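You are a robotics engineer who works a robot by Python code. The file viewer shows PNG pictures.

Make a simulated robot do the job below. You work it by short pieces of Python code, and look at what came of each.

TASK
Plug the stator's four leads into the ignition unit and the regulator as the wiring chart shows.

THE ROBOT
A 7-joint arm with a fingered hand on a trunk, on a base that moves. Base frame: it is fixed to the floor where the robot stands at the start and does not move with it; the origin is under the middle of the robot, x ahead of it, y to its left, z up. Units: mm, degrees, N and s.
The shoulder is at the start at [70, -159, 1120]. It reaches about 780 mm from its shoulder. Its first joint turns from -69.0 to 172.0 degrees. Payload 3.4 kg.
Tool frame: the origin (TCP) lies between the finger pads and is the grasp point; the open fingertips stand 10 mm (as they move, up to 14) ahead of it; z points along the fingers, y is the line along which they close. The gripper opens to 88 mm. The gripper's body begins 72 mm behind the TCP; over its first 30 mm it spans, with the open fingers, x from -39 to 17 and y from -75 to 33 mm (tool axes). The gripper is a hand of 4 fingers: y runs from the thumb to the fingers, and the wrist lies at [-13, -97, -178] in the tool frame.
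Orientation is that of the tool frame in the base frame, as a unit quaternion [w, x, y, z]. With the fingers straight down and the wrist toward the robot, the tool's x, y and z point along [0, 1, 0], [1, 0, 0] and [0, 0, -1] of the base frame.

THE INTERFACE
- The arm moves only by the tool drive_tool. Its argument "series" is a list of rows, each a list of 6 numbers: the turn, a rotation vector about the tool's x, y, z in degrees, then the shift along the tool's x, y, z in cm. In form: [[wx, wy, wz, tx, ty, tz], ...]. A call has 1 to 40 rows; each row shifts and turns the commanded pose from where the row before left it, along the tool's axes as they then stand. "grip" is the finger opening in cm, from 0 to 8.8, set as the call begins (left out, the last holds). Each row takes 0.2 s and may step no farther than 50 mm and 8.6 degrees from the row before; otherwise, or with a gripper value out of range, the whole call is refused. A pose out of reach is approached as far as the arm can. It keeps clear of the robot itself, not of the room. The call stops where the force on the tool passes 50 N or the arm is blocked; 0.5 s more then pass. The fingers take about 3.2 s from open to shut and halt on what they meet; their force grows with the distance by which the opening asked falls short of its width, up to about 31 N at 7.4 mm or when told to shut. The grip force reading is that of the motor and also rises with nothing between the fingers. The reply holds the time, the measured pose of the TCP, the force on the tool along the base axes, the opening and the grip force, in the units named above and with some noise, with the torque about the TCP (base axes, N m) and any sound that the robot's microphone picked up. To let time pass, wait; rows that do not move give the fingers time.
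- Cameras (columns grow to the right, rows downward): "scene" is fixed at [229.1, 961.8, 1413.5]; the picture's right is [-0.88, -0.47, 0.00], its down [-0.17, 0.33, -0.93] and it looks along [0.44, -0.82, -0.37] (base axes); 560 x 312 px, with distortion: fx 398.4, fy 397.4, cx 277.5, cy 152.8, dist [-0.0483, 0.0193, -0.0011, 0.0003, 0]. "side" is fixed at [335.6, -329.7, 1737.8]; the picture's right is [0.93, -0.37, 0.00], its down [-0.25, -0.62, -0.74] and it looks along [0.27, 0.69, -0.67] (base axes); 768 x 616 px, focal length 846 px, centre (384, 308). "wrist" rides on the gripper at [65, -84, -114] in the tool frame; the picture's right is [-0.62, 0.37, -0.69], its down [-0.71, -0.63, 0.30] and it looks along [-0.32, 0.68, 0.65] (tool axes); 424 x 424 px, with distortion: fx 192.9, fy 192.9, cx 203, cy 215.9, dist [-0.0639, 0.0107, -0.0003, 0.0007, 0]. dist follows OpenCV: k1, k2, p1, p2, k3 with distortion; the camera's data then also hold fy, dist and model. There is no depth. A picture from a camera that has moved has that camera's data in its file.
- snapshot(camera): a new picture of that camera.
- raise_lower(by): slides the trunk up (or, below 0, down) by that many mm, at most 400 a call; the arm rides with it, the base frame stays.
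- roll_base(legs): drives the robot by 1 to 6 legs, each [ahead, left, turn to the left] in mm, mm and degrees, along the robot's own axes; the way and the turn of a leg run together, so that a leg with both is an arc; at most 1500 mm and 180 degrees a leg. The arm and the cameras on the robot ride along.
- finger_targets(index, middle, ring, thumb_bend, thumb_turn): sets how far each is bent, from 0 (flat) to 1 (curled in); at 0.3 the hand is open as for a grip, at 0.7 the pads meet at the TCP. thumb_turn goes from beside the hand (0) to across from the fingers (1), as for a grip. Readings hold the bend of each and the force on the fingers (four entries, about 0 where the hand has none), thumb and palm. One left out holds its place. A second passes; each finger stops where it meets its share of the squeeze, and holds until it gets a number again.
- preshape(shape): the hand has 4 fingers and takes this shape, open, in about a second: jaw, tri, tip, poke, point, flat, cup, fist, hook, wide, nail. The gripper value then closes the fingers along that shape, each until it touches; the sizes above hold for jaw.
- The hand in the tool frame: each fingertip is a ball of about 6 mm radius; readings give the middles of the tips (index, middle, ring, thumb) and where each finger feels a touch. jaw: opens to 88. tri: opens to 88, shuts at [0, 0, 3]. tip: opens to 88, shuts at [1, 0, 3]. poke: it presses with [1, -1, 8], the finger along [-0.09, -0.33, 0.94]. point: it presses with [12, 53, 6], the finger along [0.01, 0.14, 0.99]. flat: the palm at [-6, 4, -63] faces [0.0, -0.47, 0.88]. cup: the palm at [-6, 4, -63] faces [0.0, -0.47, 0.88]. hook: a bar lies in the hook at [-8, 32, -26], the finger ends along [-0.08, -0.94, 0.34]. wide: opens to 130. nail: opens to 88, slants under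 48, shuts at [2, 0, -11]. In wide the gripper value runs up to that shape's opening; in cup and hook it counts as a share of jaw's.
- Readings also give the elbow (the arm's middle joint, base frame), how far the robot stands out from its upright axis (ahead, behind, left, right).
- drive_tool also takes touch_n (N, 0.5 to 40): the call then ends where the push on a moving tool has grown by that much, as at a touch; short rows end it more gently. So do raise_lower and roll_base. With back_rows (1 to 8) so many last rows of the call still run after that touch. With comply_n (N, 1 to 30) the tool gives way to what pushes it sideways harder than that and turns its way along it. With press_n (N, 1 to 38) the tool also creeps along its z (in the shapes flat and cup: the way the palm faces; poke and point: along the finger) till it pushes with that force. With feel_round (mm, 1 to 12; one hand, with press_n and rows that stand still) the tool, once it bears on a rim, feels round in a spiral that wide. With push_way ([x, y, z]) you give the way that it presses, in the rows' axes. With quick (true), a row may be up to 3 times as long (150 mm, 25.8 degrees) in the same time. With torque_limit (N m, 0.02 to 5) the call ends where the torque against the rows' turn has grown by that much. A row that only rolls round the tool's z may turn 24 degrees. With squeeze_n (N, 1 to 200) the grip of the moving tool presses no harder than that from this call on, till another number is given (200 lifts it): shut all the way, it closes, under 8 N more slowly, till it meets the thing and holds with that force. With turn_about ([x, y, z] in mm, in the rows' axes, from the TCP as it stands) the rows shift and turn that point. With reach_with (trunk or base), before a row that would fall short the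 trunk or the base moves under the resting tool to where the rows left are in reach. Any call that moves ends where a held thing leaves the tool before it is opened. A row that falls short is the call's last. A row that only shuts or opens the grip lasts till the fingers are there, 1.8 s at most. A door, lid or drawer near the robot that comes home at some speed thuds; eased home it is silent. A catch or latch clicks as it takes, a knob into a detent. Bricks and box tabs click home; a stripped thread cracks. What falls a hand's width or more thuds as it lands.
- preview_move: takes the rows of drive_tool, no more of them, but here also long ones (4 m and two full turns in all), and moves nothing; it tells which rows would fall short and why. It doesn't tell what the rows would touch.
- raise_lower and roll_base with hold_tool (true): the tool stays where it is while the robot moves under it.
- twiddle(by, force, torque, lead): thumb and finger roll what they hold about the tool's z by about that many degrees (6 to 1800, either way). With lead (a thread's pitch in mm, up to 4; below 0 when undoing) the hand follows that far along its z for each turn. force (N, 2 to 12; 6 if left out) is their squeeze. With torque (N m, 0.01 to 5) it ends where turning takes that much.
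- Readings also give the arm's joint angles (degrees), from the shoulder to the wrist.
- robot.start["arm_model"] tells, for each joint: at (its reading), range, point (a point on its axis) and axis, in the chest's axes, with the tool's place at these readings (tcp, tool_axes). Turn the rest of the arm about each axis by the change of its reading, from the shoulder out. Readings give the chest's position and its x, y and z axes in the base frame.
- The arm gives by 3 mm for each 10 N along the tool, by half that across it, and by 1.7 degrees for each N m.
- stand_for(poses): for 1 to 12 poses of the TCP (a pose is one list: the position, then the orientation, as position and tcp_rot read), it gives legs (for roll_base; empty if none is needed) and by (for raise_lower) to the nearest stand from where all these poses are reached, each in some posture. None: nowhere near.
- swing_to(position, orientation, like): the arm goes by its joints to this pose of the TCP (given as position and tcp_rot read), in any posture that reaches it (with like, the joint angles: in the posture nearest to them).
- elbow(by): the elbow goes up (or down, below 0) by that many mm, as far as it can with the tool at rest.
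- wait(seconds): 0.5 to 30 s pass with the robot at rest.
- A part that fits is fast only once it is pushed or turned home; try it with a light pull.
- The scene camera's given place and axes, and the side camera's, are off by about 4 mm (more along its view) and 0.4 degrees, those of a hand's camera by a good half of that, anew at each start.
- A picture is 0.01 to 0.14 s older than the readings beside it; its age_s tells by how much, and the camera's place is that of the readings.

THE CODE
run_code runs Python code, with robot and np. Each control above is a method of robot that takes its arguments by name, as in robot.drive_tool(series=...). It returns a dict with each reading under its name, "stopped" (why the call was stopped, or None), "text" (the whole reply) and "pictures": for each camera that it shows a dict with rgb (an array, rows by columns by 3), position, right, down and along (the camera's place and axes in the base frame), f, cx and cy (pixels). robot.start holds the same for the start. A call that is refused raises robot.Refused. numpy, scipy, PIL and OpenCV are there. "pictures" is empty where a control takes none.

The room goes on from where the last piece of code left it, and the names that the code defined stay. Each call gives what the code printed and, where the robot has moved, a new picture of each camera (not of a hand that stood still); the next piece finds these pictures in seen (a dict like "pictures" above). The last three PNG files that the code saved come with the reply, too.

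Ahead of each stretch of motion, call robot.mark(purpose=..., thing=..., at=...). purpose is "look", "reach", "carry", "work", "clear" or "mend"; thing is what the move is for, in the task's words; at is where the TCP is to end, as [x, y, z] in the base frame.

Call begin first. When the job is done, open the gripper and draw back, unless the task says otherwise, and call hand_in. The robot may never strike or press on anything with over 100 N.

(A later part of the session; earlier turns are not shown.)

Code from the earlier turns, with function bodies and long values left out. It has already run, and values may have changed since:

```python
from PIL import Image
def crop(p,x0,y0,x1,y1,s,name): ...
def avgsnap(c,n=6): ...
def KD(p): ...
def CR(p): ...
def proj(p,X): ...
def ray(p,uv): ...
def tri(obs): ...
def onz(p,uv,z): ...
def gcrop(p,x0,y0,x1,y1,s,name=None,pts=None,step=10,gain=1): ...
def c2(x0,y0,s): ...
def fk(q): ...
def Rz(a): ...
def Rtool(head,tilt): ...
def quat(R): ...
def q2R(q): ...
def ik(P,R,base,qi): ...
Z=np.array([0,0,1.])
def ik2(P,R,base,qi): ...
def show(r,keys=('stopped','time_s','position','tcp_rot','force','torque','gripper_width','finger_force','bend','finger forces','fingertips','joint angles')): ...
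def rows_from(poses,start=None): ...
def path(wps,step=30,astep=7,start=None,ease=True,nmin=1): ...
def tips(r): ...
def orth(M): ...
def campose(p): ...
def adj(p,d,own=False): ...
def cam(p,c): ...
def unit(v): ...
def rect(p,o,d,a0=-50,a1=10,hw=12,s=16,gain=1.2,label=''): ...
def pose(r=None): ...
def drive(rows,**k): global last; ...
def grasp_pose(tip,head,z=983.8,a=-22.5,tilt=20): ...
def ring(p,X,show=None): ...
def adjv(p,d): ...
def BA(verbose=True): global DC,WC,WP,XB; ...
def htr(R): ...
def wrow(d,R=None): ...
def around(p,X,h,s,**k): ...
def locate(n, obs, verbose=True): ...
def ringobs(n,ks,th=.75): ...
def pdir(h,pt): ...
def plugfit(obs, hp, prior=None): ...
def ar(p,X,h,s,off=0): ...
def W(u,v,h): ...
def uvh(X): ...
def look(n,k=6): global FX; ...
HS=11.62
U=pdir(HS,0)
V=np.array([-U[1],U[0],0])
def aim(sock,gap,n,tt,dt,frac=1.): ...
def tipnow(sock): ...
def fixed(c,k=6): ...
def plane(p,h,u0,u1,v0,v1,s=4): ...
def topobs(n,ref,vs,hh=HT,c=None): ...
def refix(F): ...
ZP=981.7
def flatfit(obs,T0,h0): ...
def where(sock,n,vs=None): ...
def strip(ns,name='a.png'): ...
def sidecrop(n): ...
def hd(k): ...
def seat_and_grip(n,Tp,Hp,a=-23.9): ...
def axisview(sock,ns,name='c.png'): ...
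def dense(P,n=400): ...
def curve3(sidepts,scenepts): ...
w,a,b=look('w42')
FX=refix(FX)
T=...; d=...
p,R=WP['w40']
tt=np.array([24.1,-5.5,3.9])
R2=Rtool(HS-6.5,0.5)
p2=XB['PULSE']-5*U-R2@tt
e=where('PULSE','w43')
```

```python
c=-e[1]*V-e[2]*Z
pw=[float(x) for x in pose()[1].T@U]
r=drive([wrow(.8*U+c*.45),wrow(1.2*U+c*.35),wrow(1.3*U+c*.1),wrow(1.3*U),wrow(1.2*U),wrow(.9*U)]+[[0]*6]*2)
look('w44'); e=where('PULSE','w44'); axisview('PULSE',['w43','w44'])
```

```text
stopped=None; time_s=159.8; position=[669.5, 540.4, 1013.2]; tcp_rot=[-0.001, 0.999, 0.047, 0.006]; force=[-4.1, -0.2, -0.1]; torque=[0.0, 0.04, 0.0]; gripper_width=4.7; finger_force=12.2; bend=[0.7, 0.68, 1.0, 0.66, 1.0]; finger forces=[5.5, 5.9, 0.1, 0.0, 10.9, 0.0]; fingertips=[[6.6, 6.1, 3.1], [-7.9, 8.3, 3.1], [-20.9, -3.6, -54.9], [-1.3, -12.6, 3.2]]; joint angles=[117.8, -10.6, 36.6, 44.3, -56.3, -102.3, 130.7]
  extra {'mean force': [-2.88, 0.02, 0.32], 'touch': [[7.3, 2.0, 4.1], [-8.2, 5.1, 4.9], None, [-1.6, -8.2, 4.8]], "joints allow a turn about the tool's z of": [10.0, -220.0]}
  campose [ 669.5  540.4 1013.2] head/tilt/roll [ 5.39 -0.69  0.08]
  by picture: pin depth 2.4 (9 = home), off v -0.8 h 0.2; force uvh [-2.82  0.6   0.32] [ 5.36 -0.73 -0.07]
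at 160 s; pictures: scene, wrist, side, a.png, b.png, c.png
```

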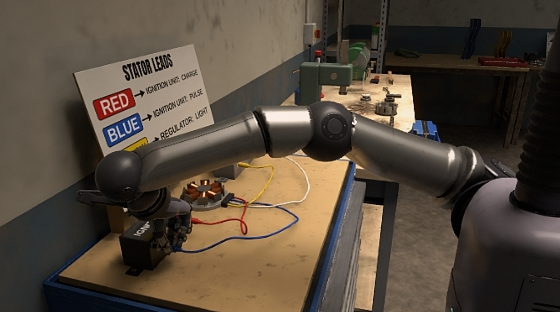

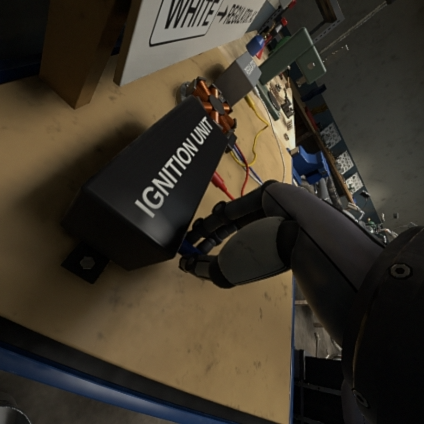

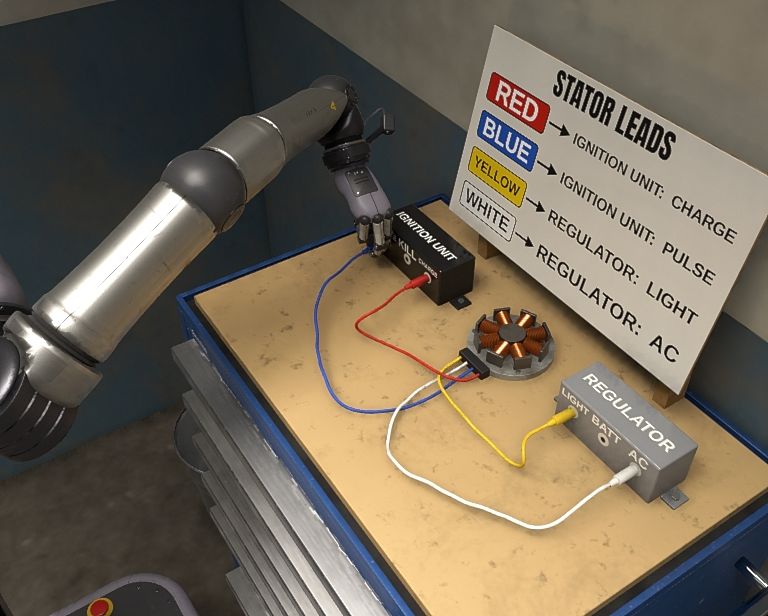

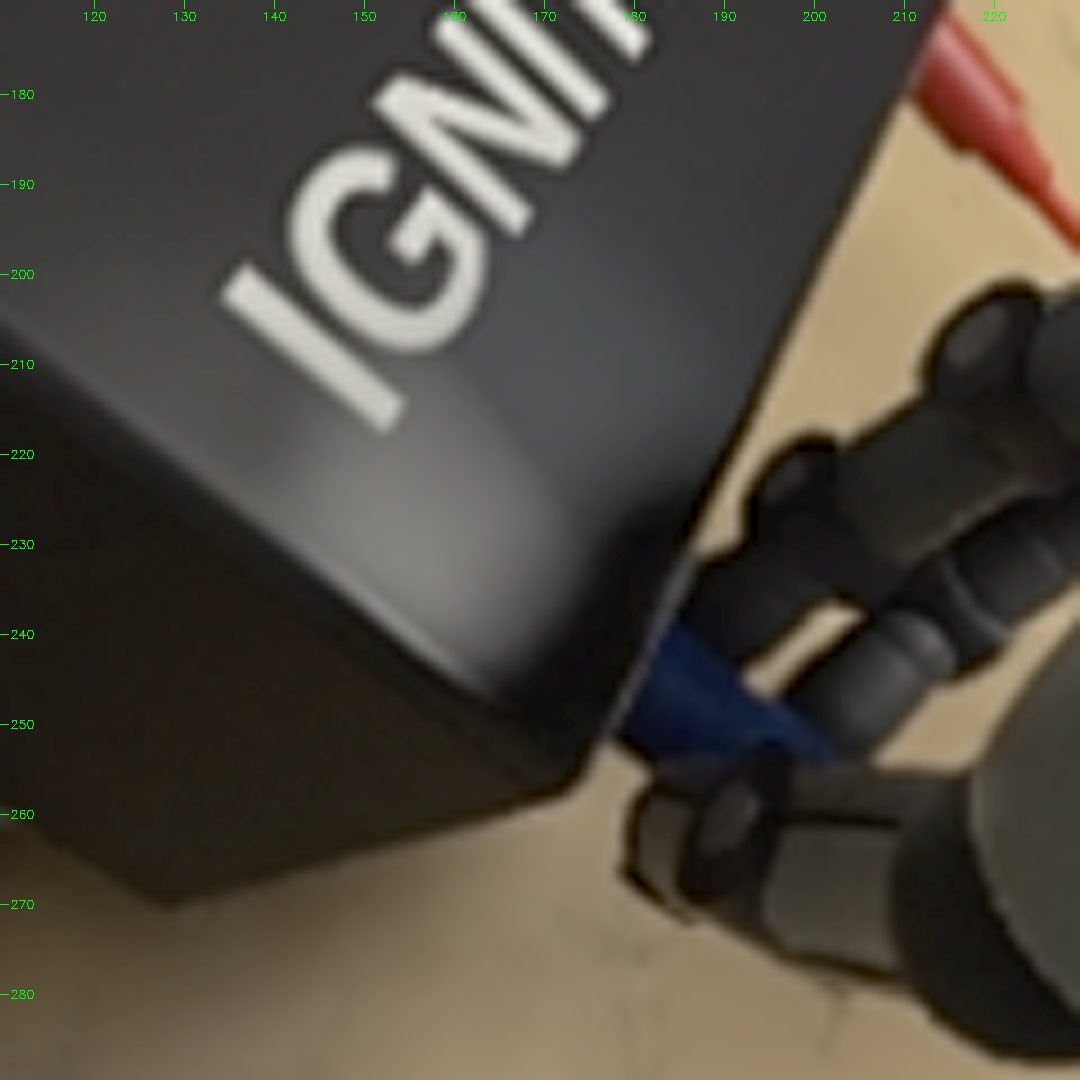

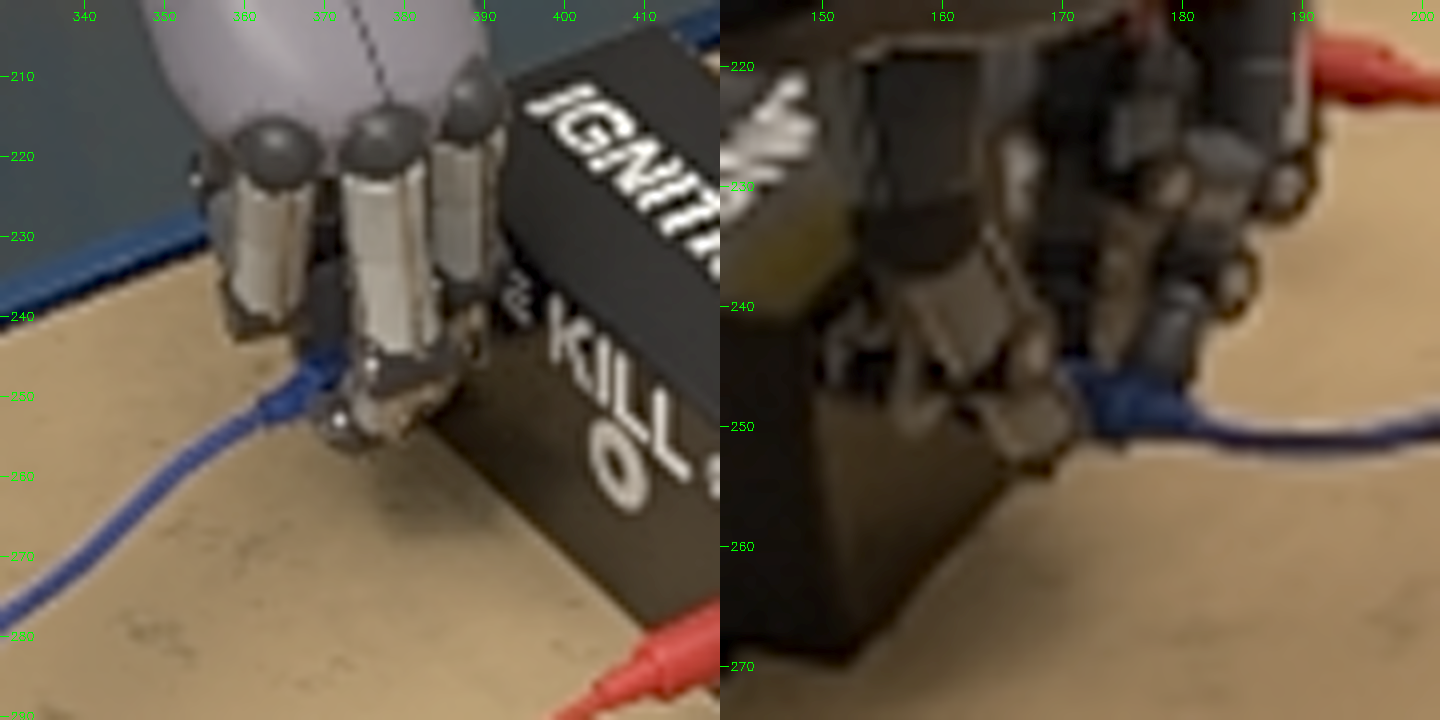

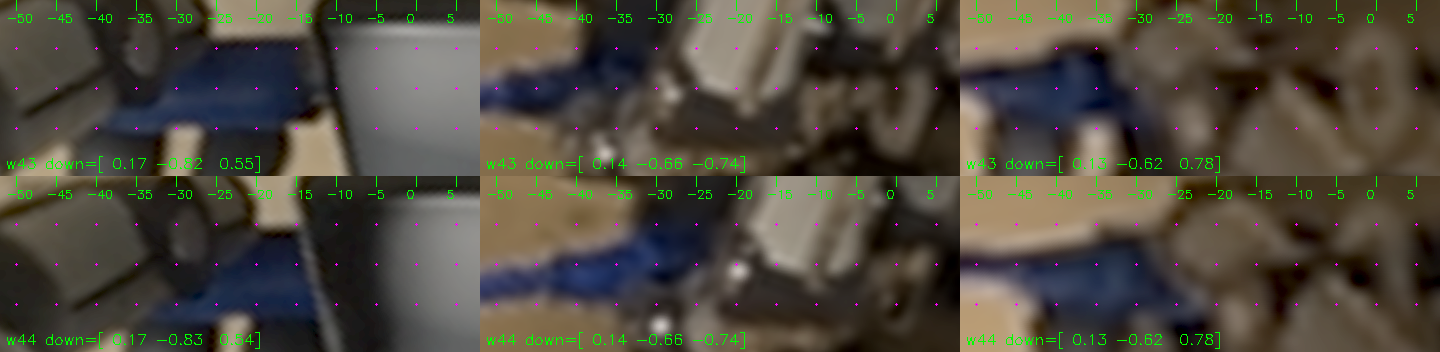

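```python
r=drive([wrow(.85*U+.15*V)]*4+[wrow(.8*U+.03*V)]*4+[[0]*6]*5,press_n=15,push_way=pw)
print(r.get('heard'))
look('w45'); e=where('PULSE','w45'); axisview('PULSE',['w44','w45'])
```

```text
stopped=None; time_s=162.7; position=[678.4, 544.1, 1014.8]; tcp_rot=[0.0, 0.999, 0.046, 0.005]; force=[-8.4, -1.8, 0.8]; torque=[0.01, 0.05, 0.02]; gripper_width=3.6; finger_force=11.9; bend=[0.7, 0.68, 1.0, 0.66, 1.0]; finger forces=[5.9, 5.9, 0.0, 0.1, 11.4, 0.0]; fingertips=[[6.6, 6.1, 3.1], [-7.2, 8.5, 3.3], [-20.9, -3.6, -54.9], [-1.1, -11.0, 2.7]]; joint angles=[114.2, -12.8, 35.5, 36.2, -56.9, -104.3, 126.8]
  extra {'mean force': [-10.02, -2.89, 1.1], 'touch': [[6.7, 2.8, 4.7], [-8.0, 4.0, 3.4], None, [-1.6, -7.8, 4.0]], "joints allow a turn about the tool's z of": [0.0, -210.0], 'heard': 'snap'}
  campose [ 678.4  544.1 1014.8] head/tilt/roll [ 5.27 -0.57 -0.03]
snap
  by picture: pin depth 11.2 (9 = home), off v 0.5 h 1.4; force uvh [-10.4   -0.81   1.1 ] [ 5.31 -0.58 -0.04]
at 163 s; pictures: scene, wrist, side, a.png, b.png, c.png
```

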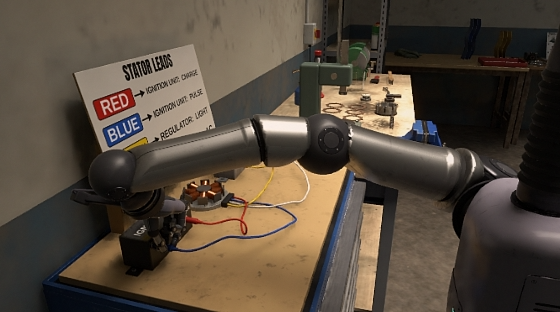

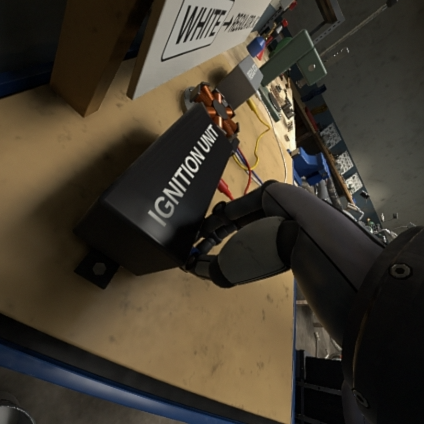

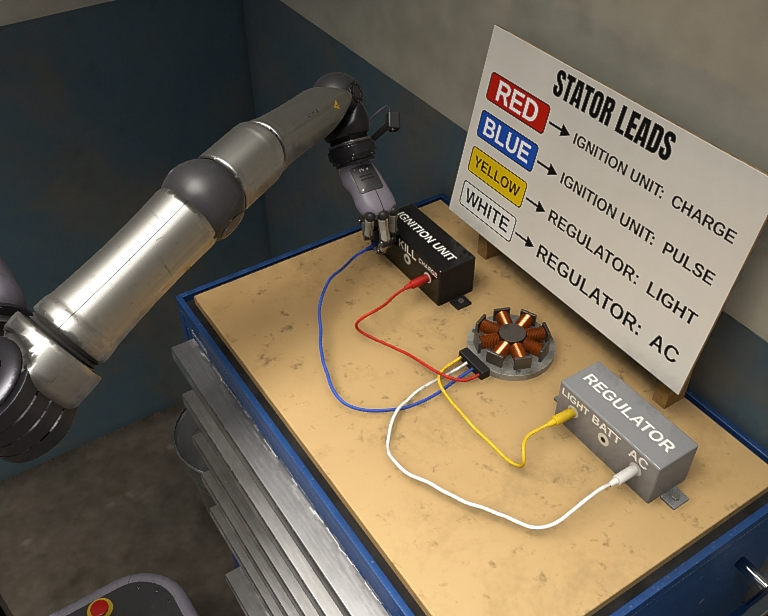

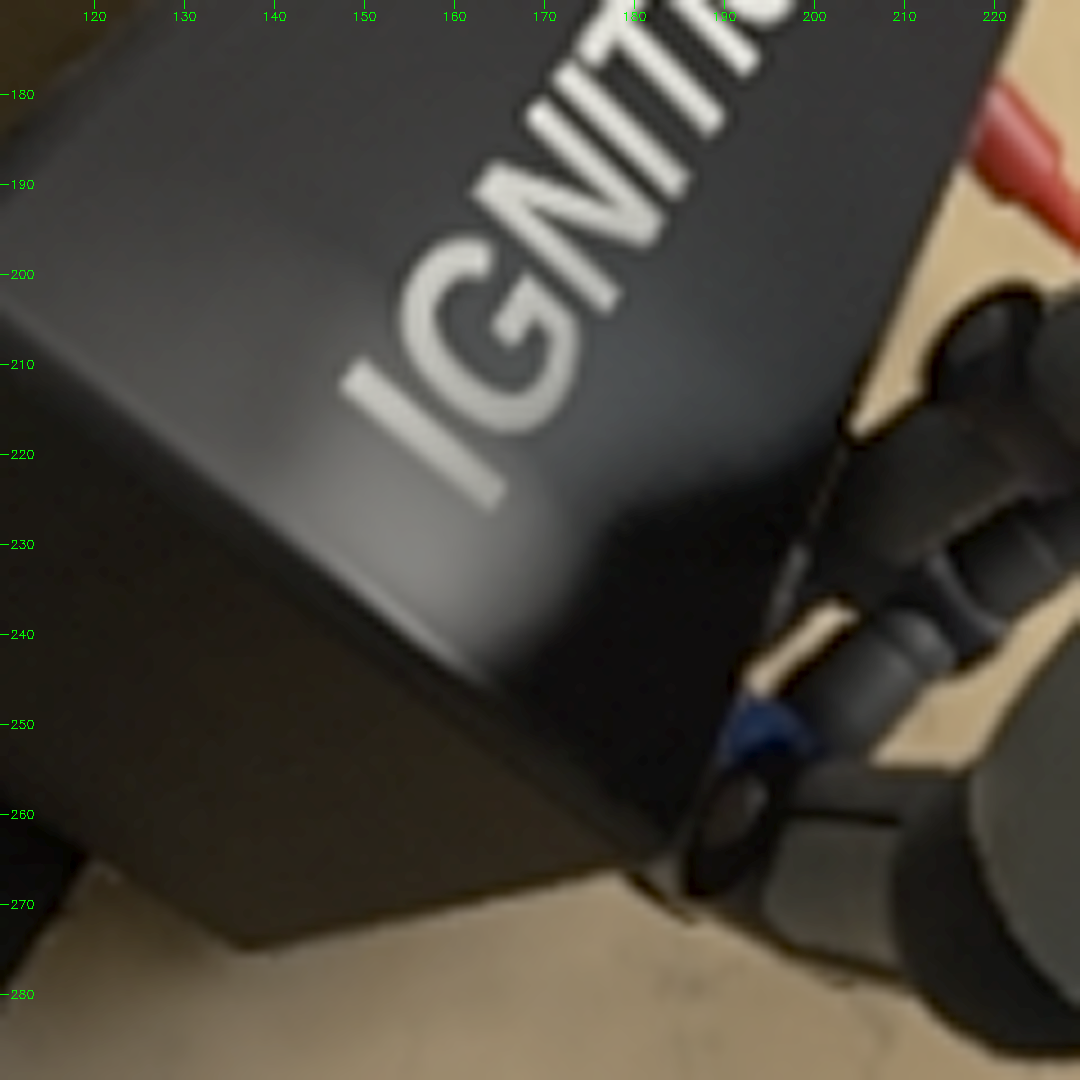

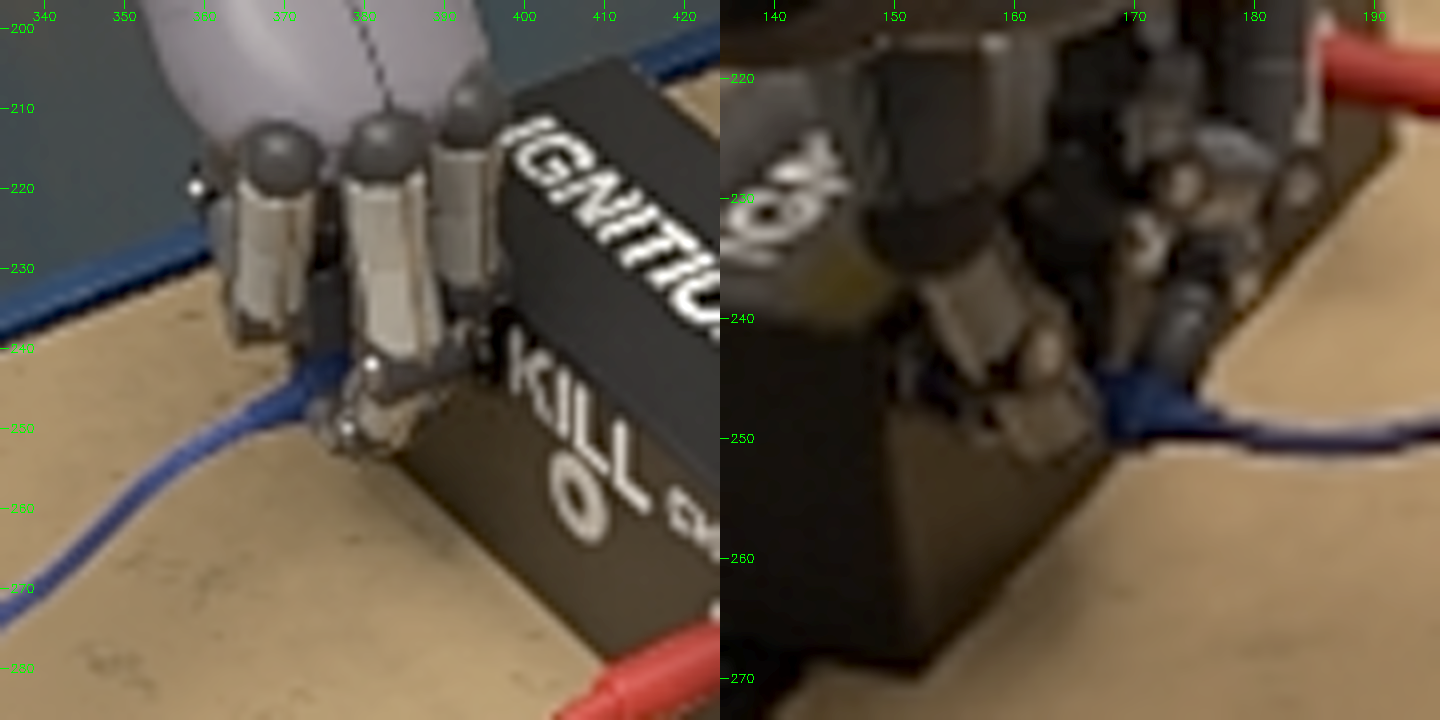

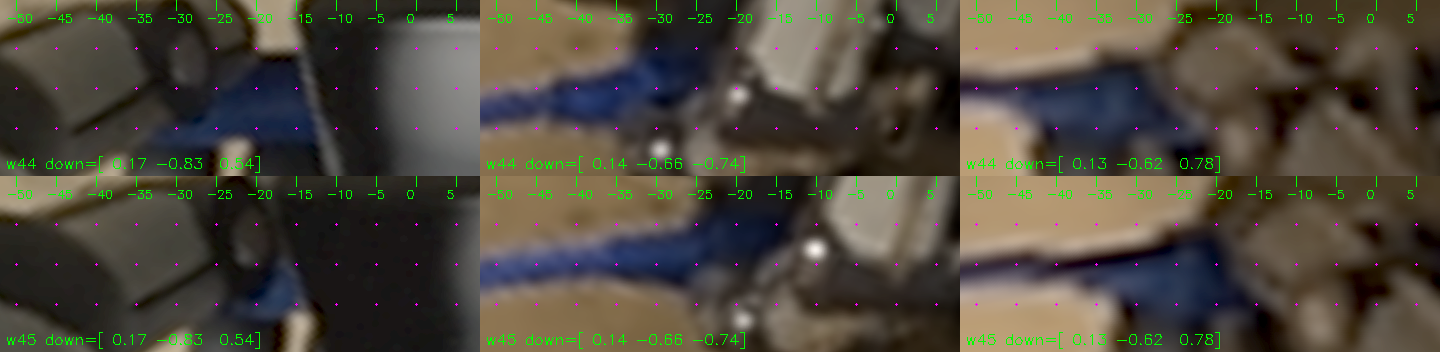

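```python
robot.mark(purpose='work',thing='blue lead plug in ignition PULSE: light pull check',at=[float(x) for x in pose()[0]-3*U])
r=drive([[0]*6]*7,press_n=3,push_way=[-x for x in pw])
print(r.get('heard'))
look('w46'); e=where('PULSE','w46'); axisview('PULSE',['w45','w46'])
```

```text
stopped=None; time_s=164.3; position=[674.6, 543.4, 1014.5]; tcp_rot=[-0.001, 0.999, 0.048, 0.008]; force=[2.4, 2.2, 2.2]; torque=[0.0, -0.05, 0.06]; gripper_width=4.3; finger_force=11.8; bend=[0.69, 0.69, 1.0, 0.66, 1.0]; finger forces=[5.3, 5.1, 0.1, 0.0, 12.3, 0.0]; fingertips=[[8.1, 6.4, 2.8], [-7.1, 7.3, 3.6], [-20.9, -3.6, -54.9], [1.4, -12.6, 3.3]]; joint angles=[116.8, -11.4, 35.9, 41.8, -56.2, -102.5, 129.5]
  extra {'mean force': [-1.18, 0.49, 1.02], 'touch': [[6.8, 2.1, 4.2], [-6.7, 4.7, 3.4], None, [1.6, -8.0, 3.2]], "joints allow a turn about the tool's z of": [10.0, -210.0]}
  campose [ 674.6  543.4 1014.5] head/tilt/roll [ 5.5  -0.92  0.07]
None
  by picture: pin depth 8.3 (9 = home), off v 0.6 h 0.4; force uvh [-1.06  0.72  1.02] [ 5.46 -0.94 -0.02]
at 164 s; pictures: scene, wrist, side, a.png, b.png, c.png
```

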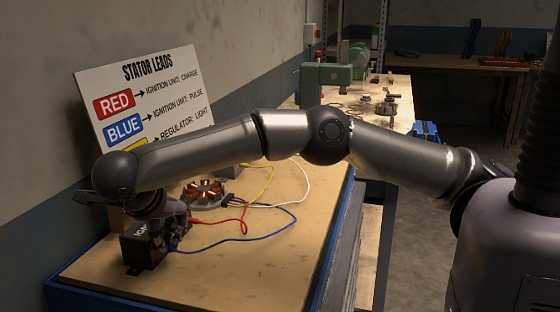

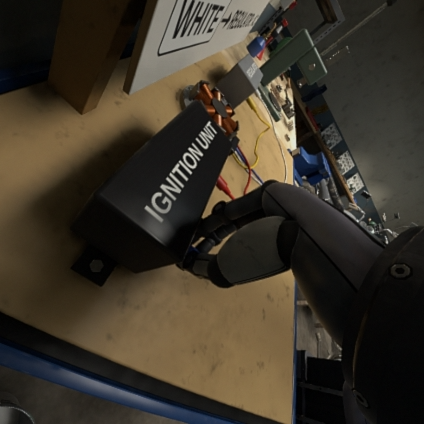

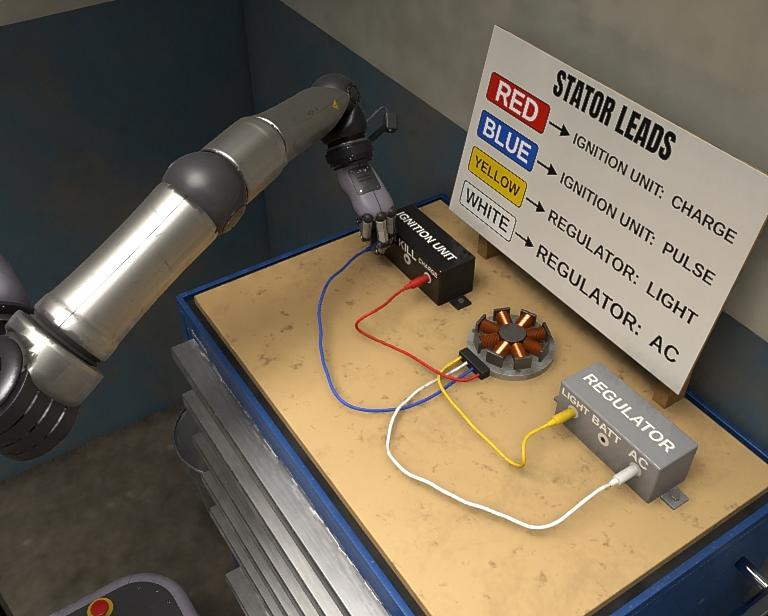

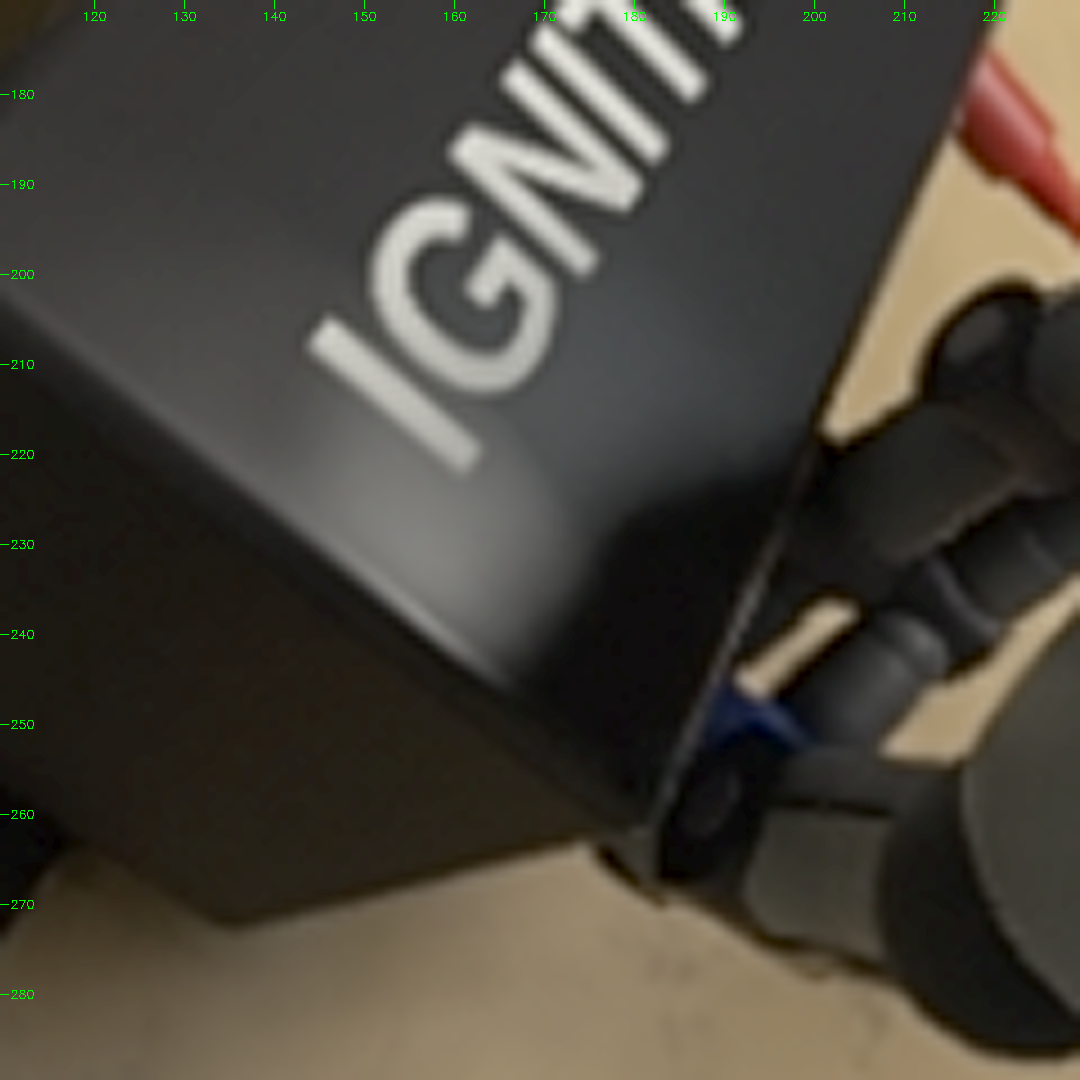

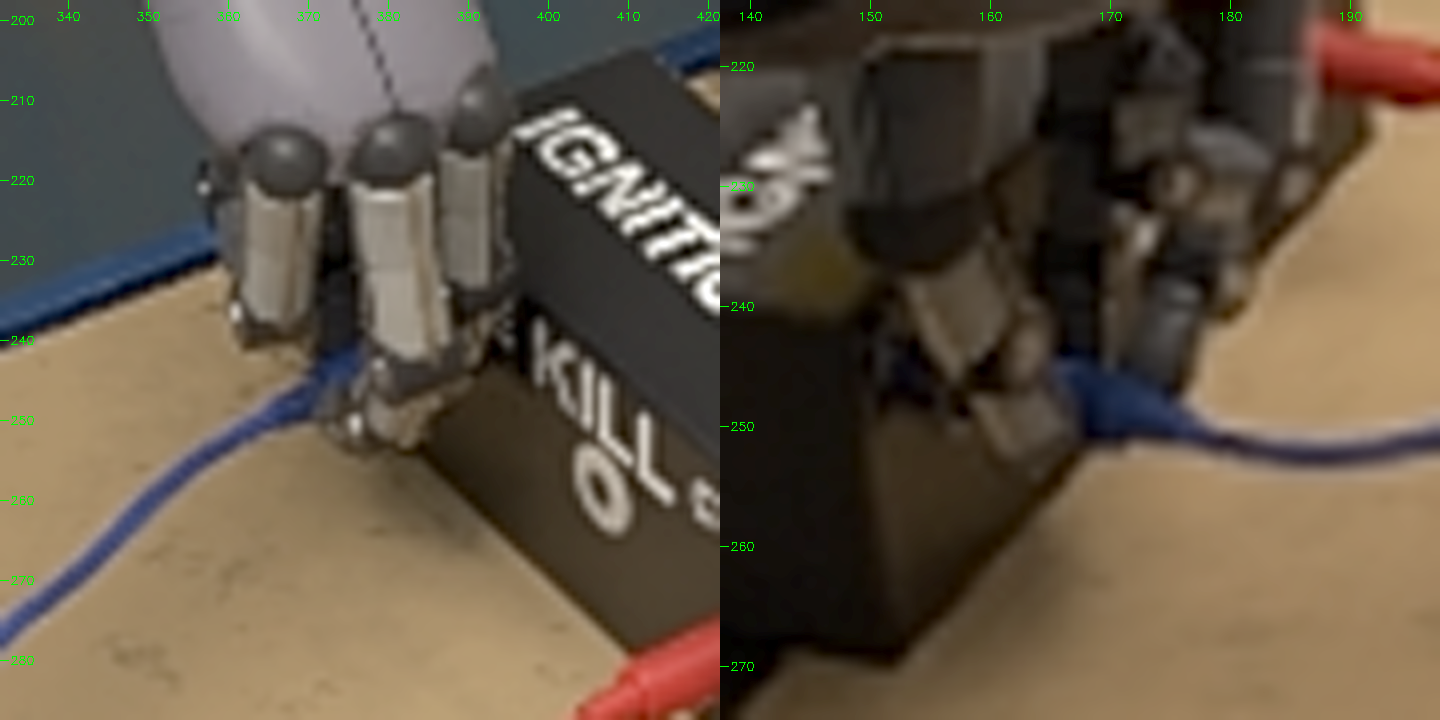

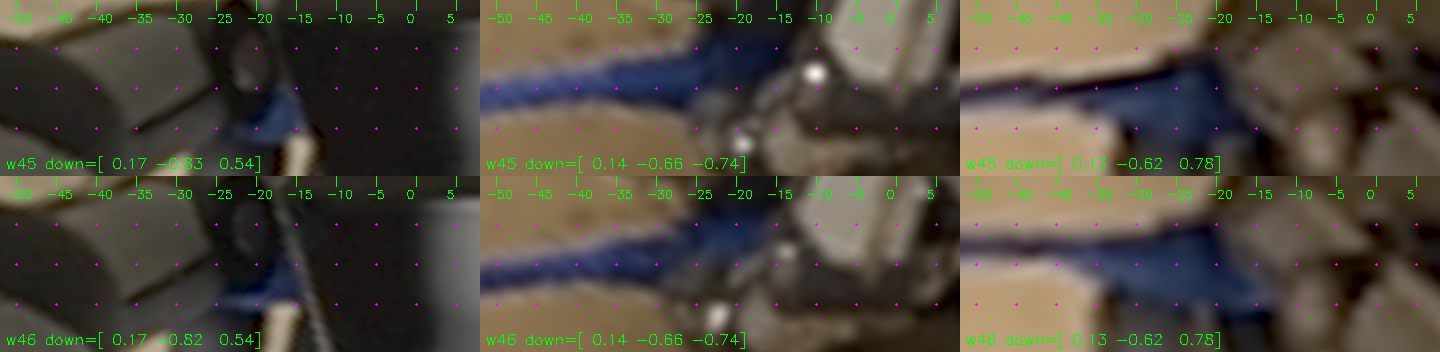

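```python
rw=robot.wait(seconds=0.5)
print(np.array([U,V,Z])@np.array(rw['force']), rw.get('mean force'), rw['position'])
p,R=WP['w46']
print(uvh(p), W(-100,220,170))
Rend=Rtool(HS,0)
rows=path([(p+27*Z-6*U,R),(p+75*Z-40*U,R),(W(-100,220,170),Rend)],step=22,start=(p,R))
print(len(rows)); print(np.round(rows,2))
print(robot.preview_move(series=rows)['text'])
```

```text
[2.52 1.83 2.  ] [1.74, 1.85, 0.82] [674.5, 543.3, 1014.4]
[ 14.52 236.15  36.53] [ 565.74  504.85 1147.  ]
10
[[ 0.    0.   -0.   -0.19  0.02 -1.32]
 [ 0.    0.    0.   -0.42  0.05 -1.56]
 [ 0.    0.    0.   -0.85  0.08 -1.69]
 [ 0.    0.    0.   -1.29  0.13 -1.72]
 [ 0.   -0.05 -0.31 -1.41  0.21 -1.62]
 [ 0.02 -0.21 -1.39 -1.46  0.34 -1.51]
 [ 0.02 -0.2  -1.34 -1.52  0.43 -1.36]
 [ 0.01 -0.19 -1.23 -1.5   0.46 -1.15]
 [ 0.01 -0.16 -1.06 -1.38  0.43 -0.91]
 [ 0.01 -0.13 -0.83 -1.14  0.36 -0.65]]
every row is in reach
fingertips at the last pose, as now bent (base frame): [[574.0, 499.0, 1145.0], [559.0, 496.0, 1145.0], [544.0, 503.0, 1203.0], [563.0, 516.0, 1145.0]]
at 165 s; pictures: scene, wrist, side
```

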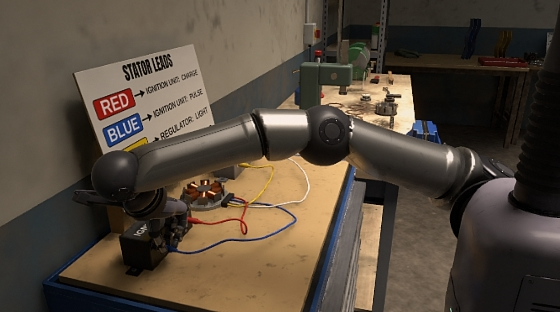

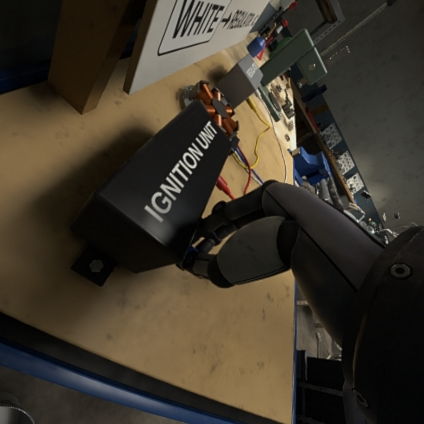

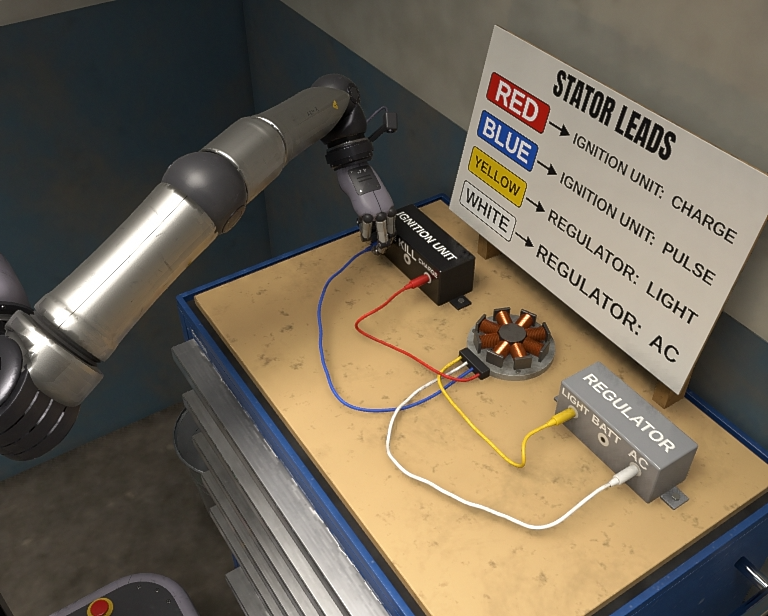

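```python
pend=W(-110,220,175)
robot.mark(purpose='clear',thing='blue lead plug in ignition PULSE',at=[float(x) for x in pend])
r=drive([[0]*6]*3,grip=2.8)
if r['gripper_width']>20 and max(r['finger forces'])<1.5:
    p,R=pose()
    rows=path([(p+27*Z-6*U,R),(p+75*Z-40*U,R),(pend,R)],step=22,start=(p,R))
    r=drive(rows,grip=6.0)
    FX={c:cam(avgsnap(c,8),c) for c in('side','scene')}
    F=refix(FX)
    ims=[np.hstack([rect(F[c],XB[s],U,a0=-52,a1=8,hw=11,s=8,gain=g,label=s) for c,g in (('side',1.3),('scene',1.7))]) for s in ('PULSE','CHARGE','LIGHT','AC')]
    Image.fromarray(np.vstack(ims)).save('c.png')
    Image.fromarray(np.hstack([around(F['side'],XB['KILL'],55,7,gain=1.3),around(F['side'],XB['BATT'],55,7,gain=1.0)])).save('b.png')
```

```text
stopped=None; time_s=167.1; position=[673.6, 542.0, 1014.2]; tcp_rot=[0.0, 0.999, 0.047, 0.007]; force=[0.2, 0.8, -0.6]; torque=[-0.01, 0.01, 0.0]; gripper_width=26.0; finger_force=0.1; bend=[0.57, 0.57, 0.95, 0.59, 1.0]; finger forces=[0.1, 0.0, 0.0, 0.1, 0.0, 0.1]; fingertips=[[8.3, 19.7, 4.1], [-7.2, 20.2, 3.0], [-20.7, -5.5, -46.6], [-0.4, -21.8, 3.2]]; joint angles=[117.2, -11.1, 35.9, 42.7, -56.1, -102.4, 129.9]
  extra {'mean force': [0.45, 0.5, 0.5], "joints allow a turn about the tool's z of": [10.0, -220.0]}
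  campose [ 673.6  542.  1014.2] head/tilt/roll [ 5.39 -0.8  -0.04]
stopped=None; time_s=169.8; position=[554.7, 502.7, 1152.7]; tcp_rot=[0.0, 0.999, 0.047, 0.008]; force=[1.0, 0.5, 0.9]; torque=[-0.03, 0.01, 0.01]; gripper_width=63.0; finger_force=0.1; bend=[0.42, 0.43, 0.95, 0.41, 0.99]; finger forces=[0.0, 0.1, 0.0, 0.1, 0.1, 0.0]; fingertips=[[7.3, 35.7, 4.2], [-6.9, 35.4, 4.2], [-20.7, -5.5, -46.6], [0.2, -36.0, 3.2]]; joint angles=[153.3, -2.8, 37.4, 77.9, -40.8, -105.0, 134.2]
  extra {"joints allow a turn about the tool's z of": [30.0, -250.0]}
  campose [ 554.7  502.7 1152.7] head/tilt/roll [ 5.39 -0.92 -0.04]
at 170 s; pictures: scene, wrist, side, c.png, b.png
```

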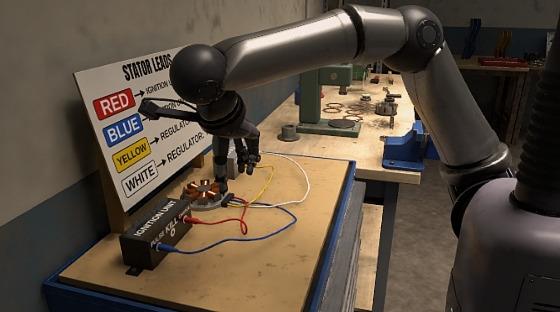

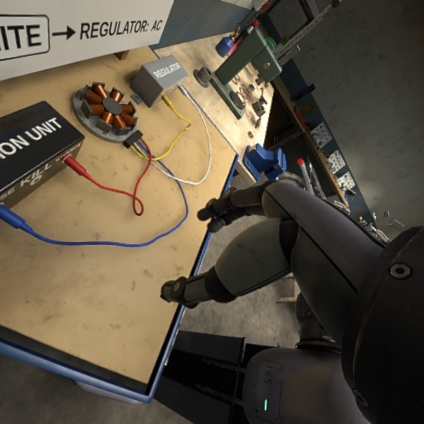

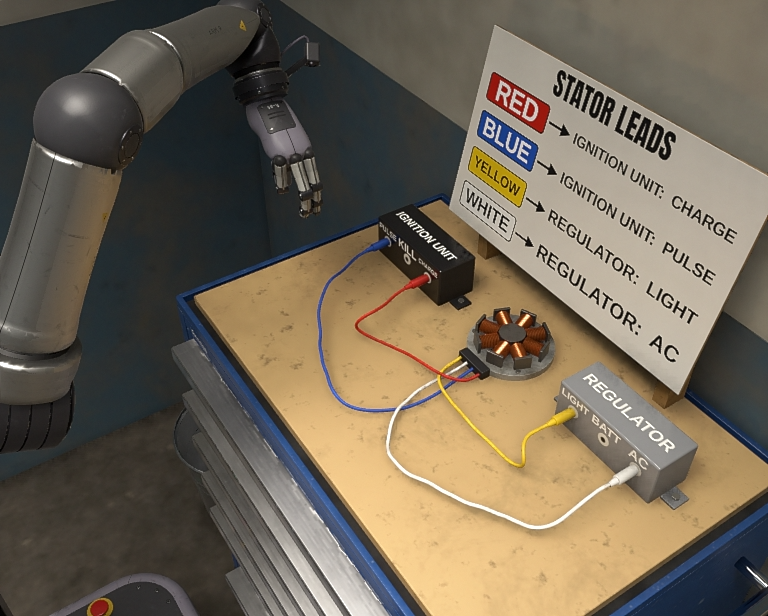

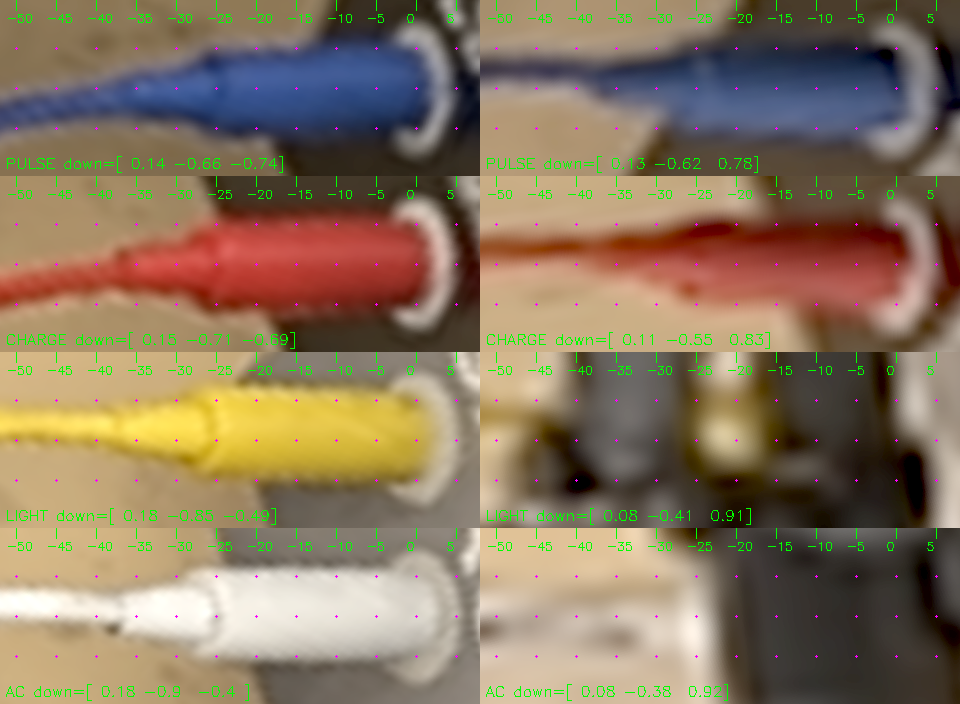

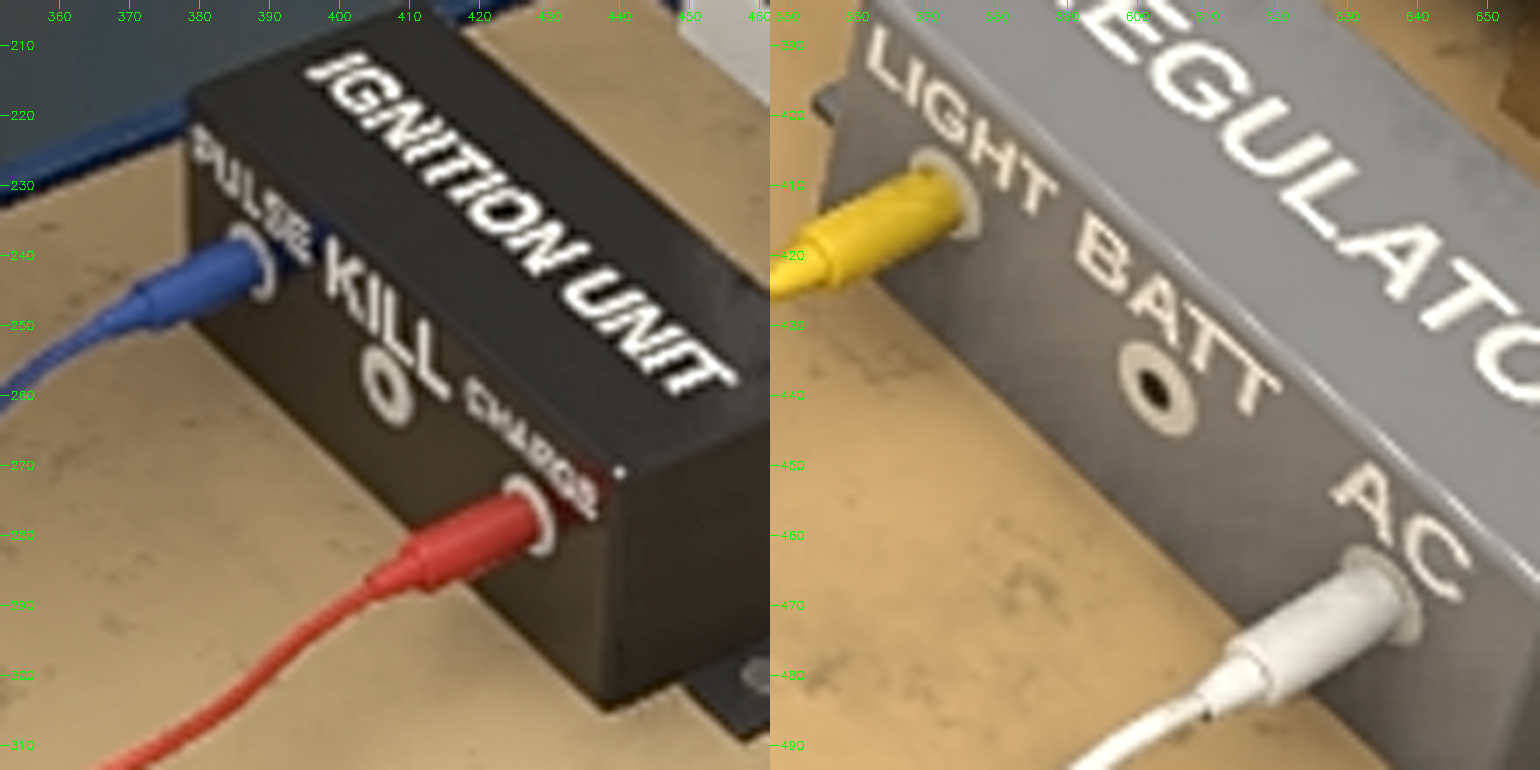

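```python
a=robot.start['pictures']['side']['rgb']; b=seen['side']['rgb']
Image.fromarray(np.hstack([np.asarray(a),np.asarray(b)]).astype(np.uint8)).save('cmp.png')
```

```text
at 170 s; pictures: cmp.png
```

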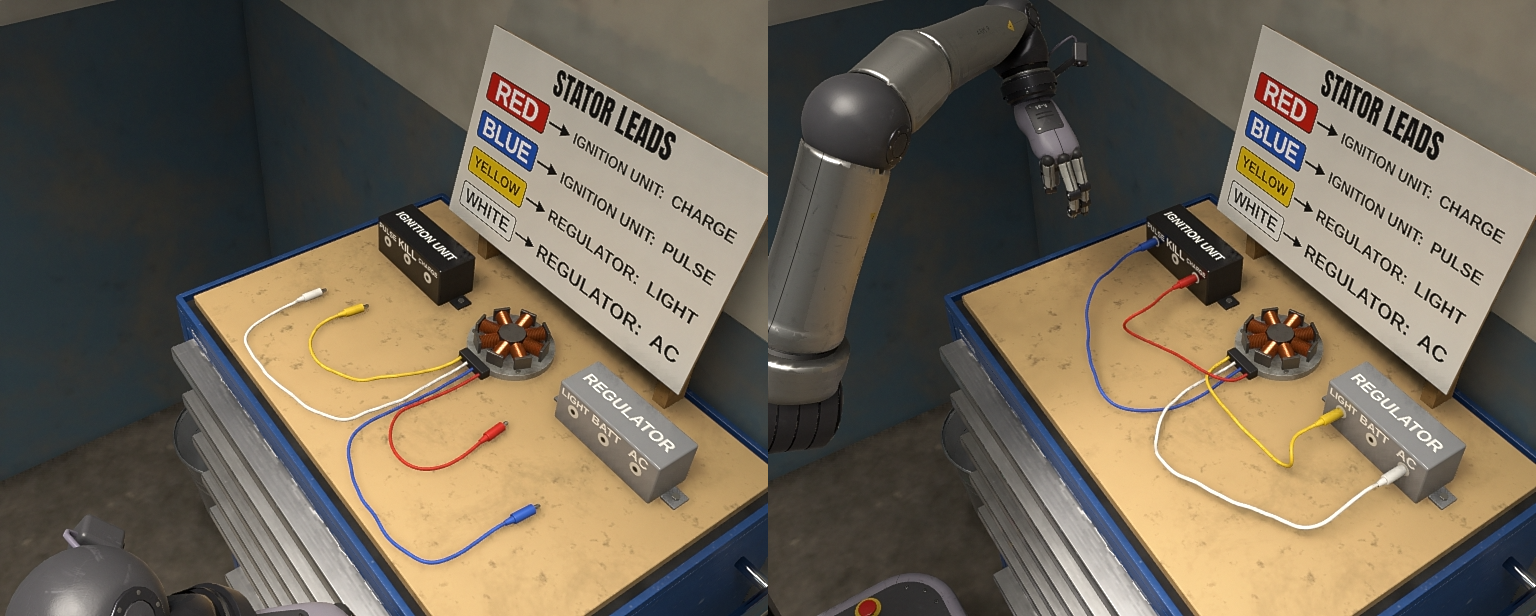

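Request:
hand_in()

```text
Handed in.
```

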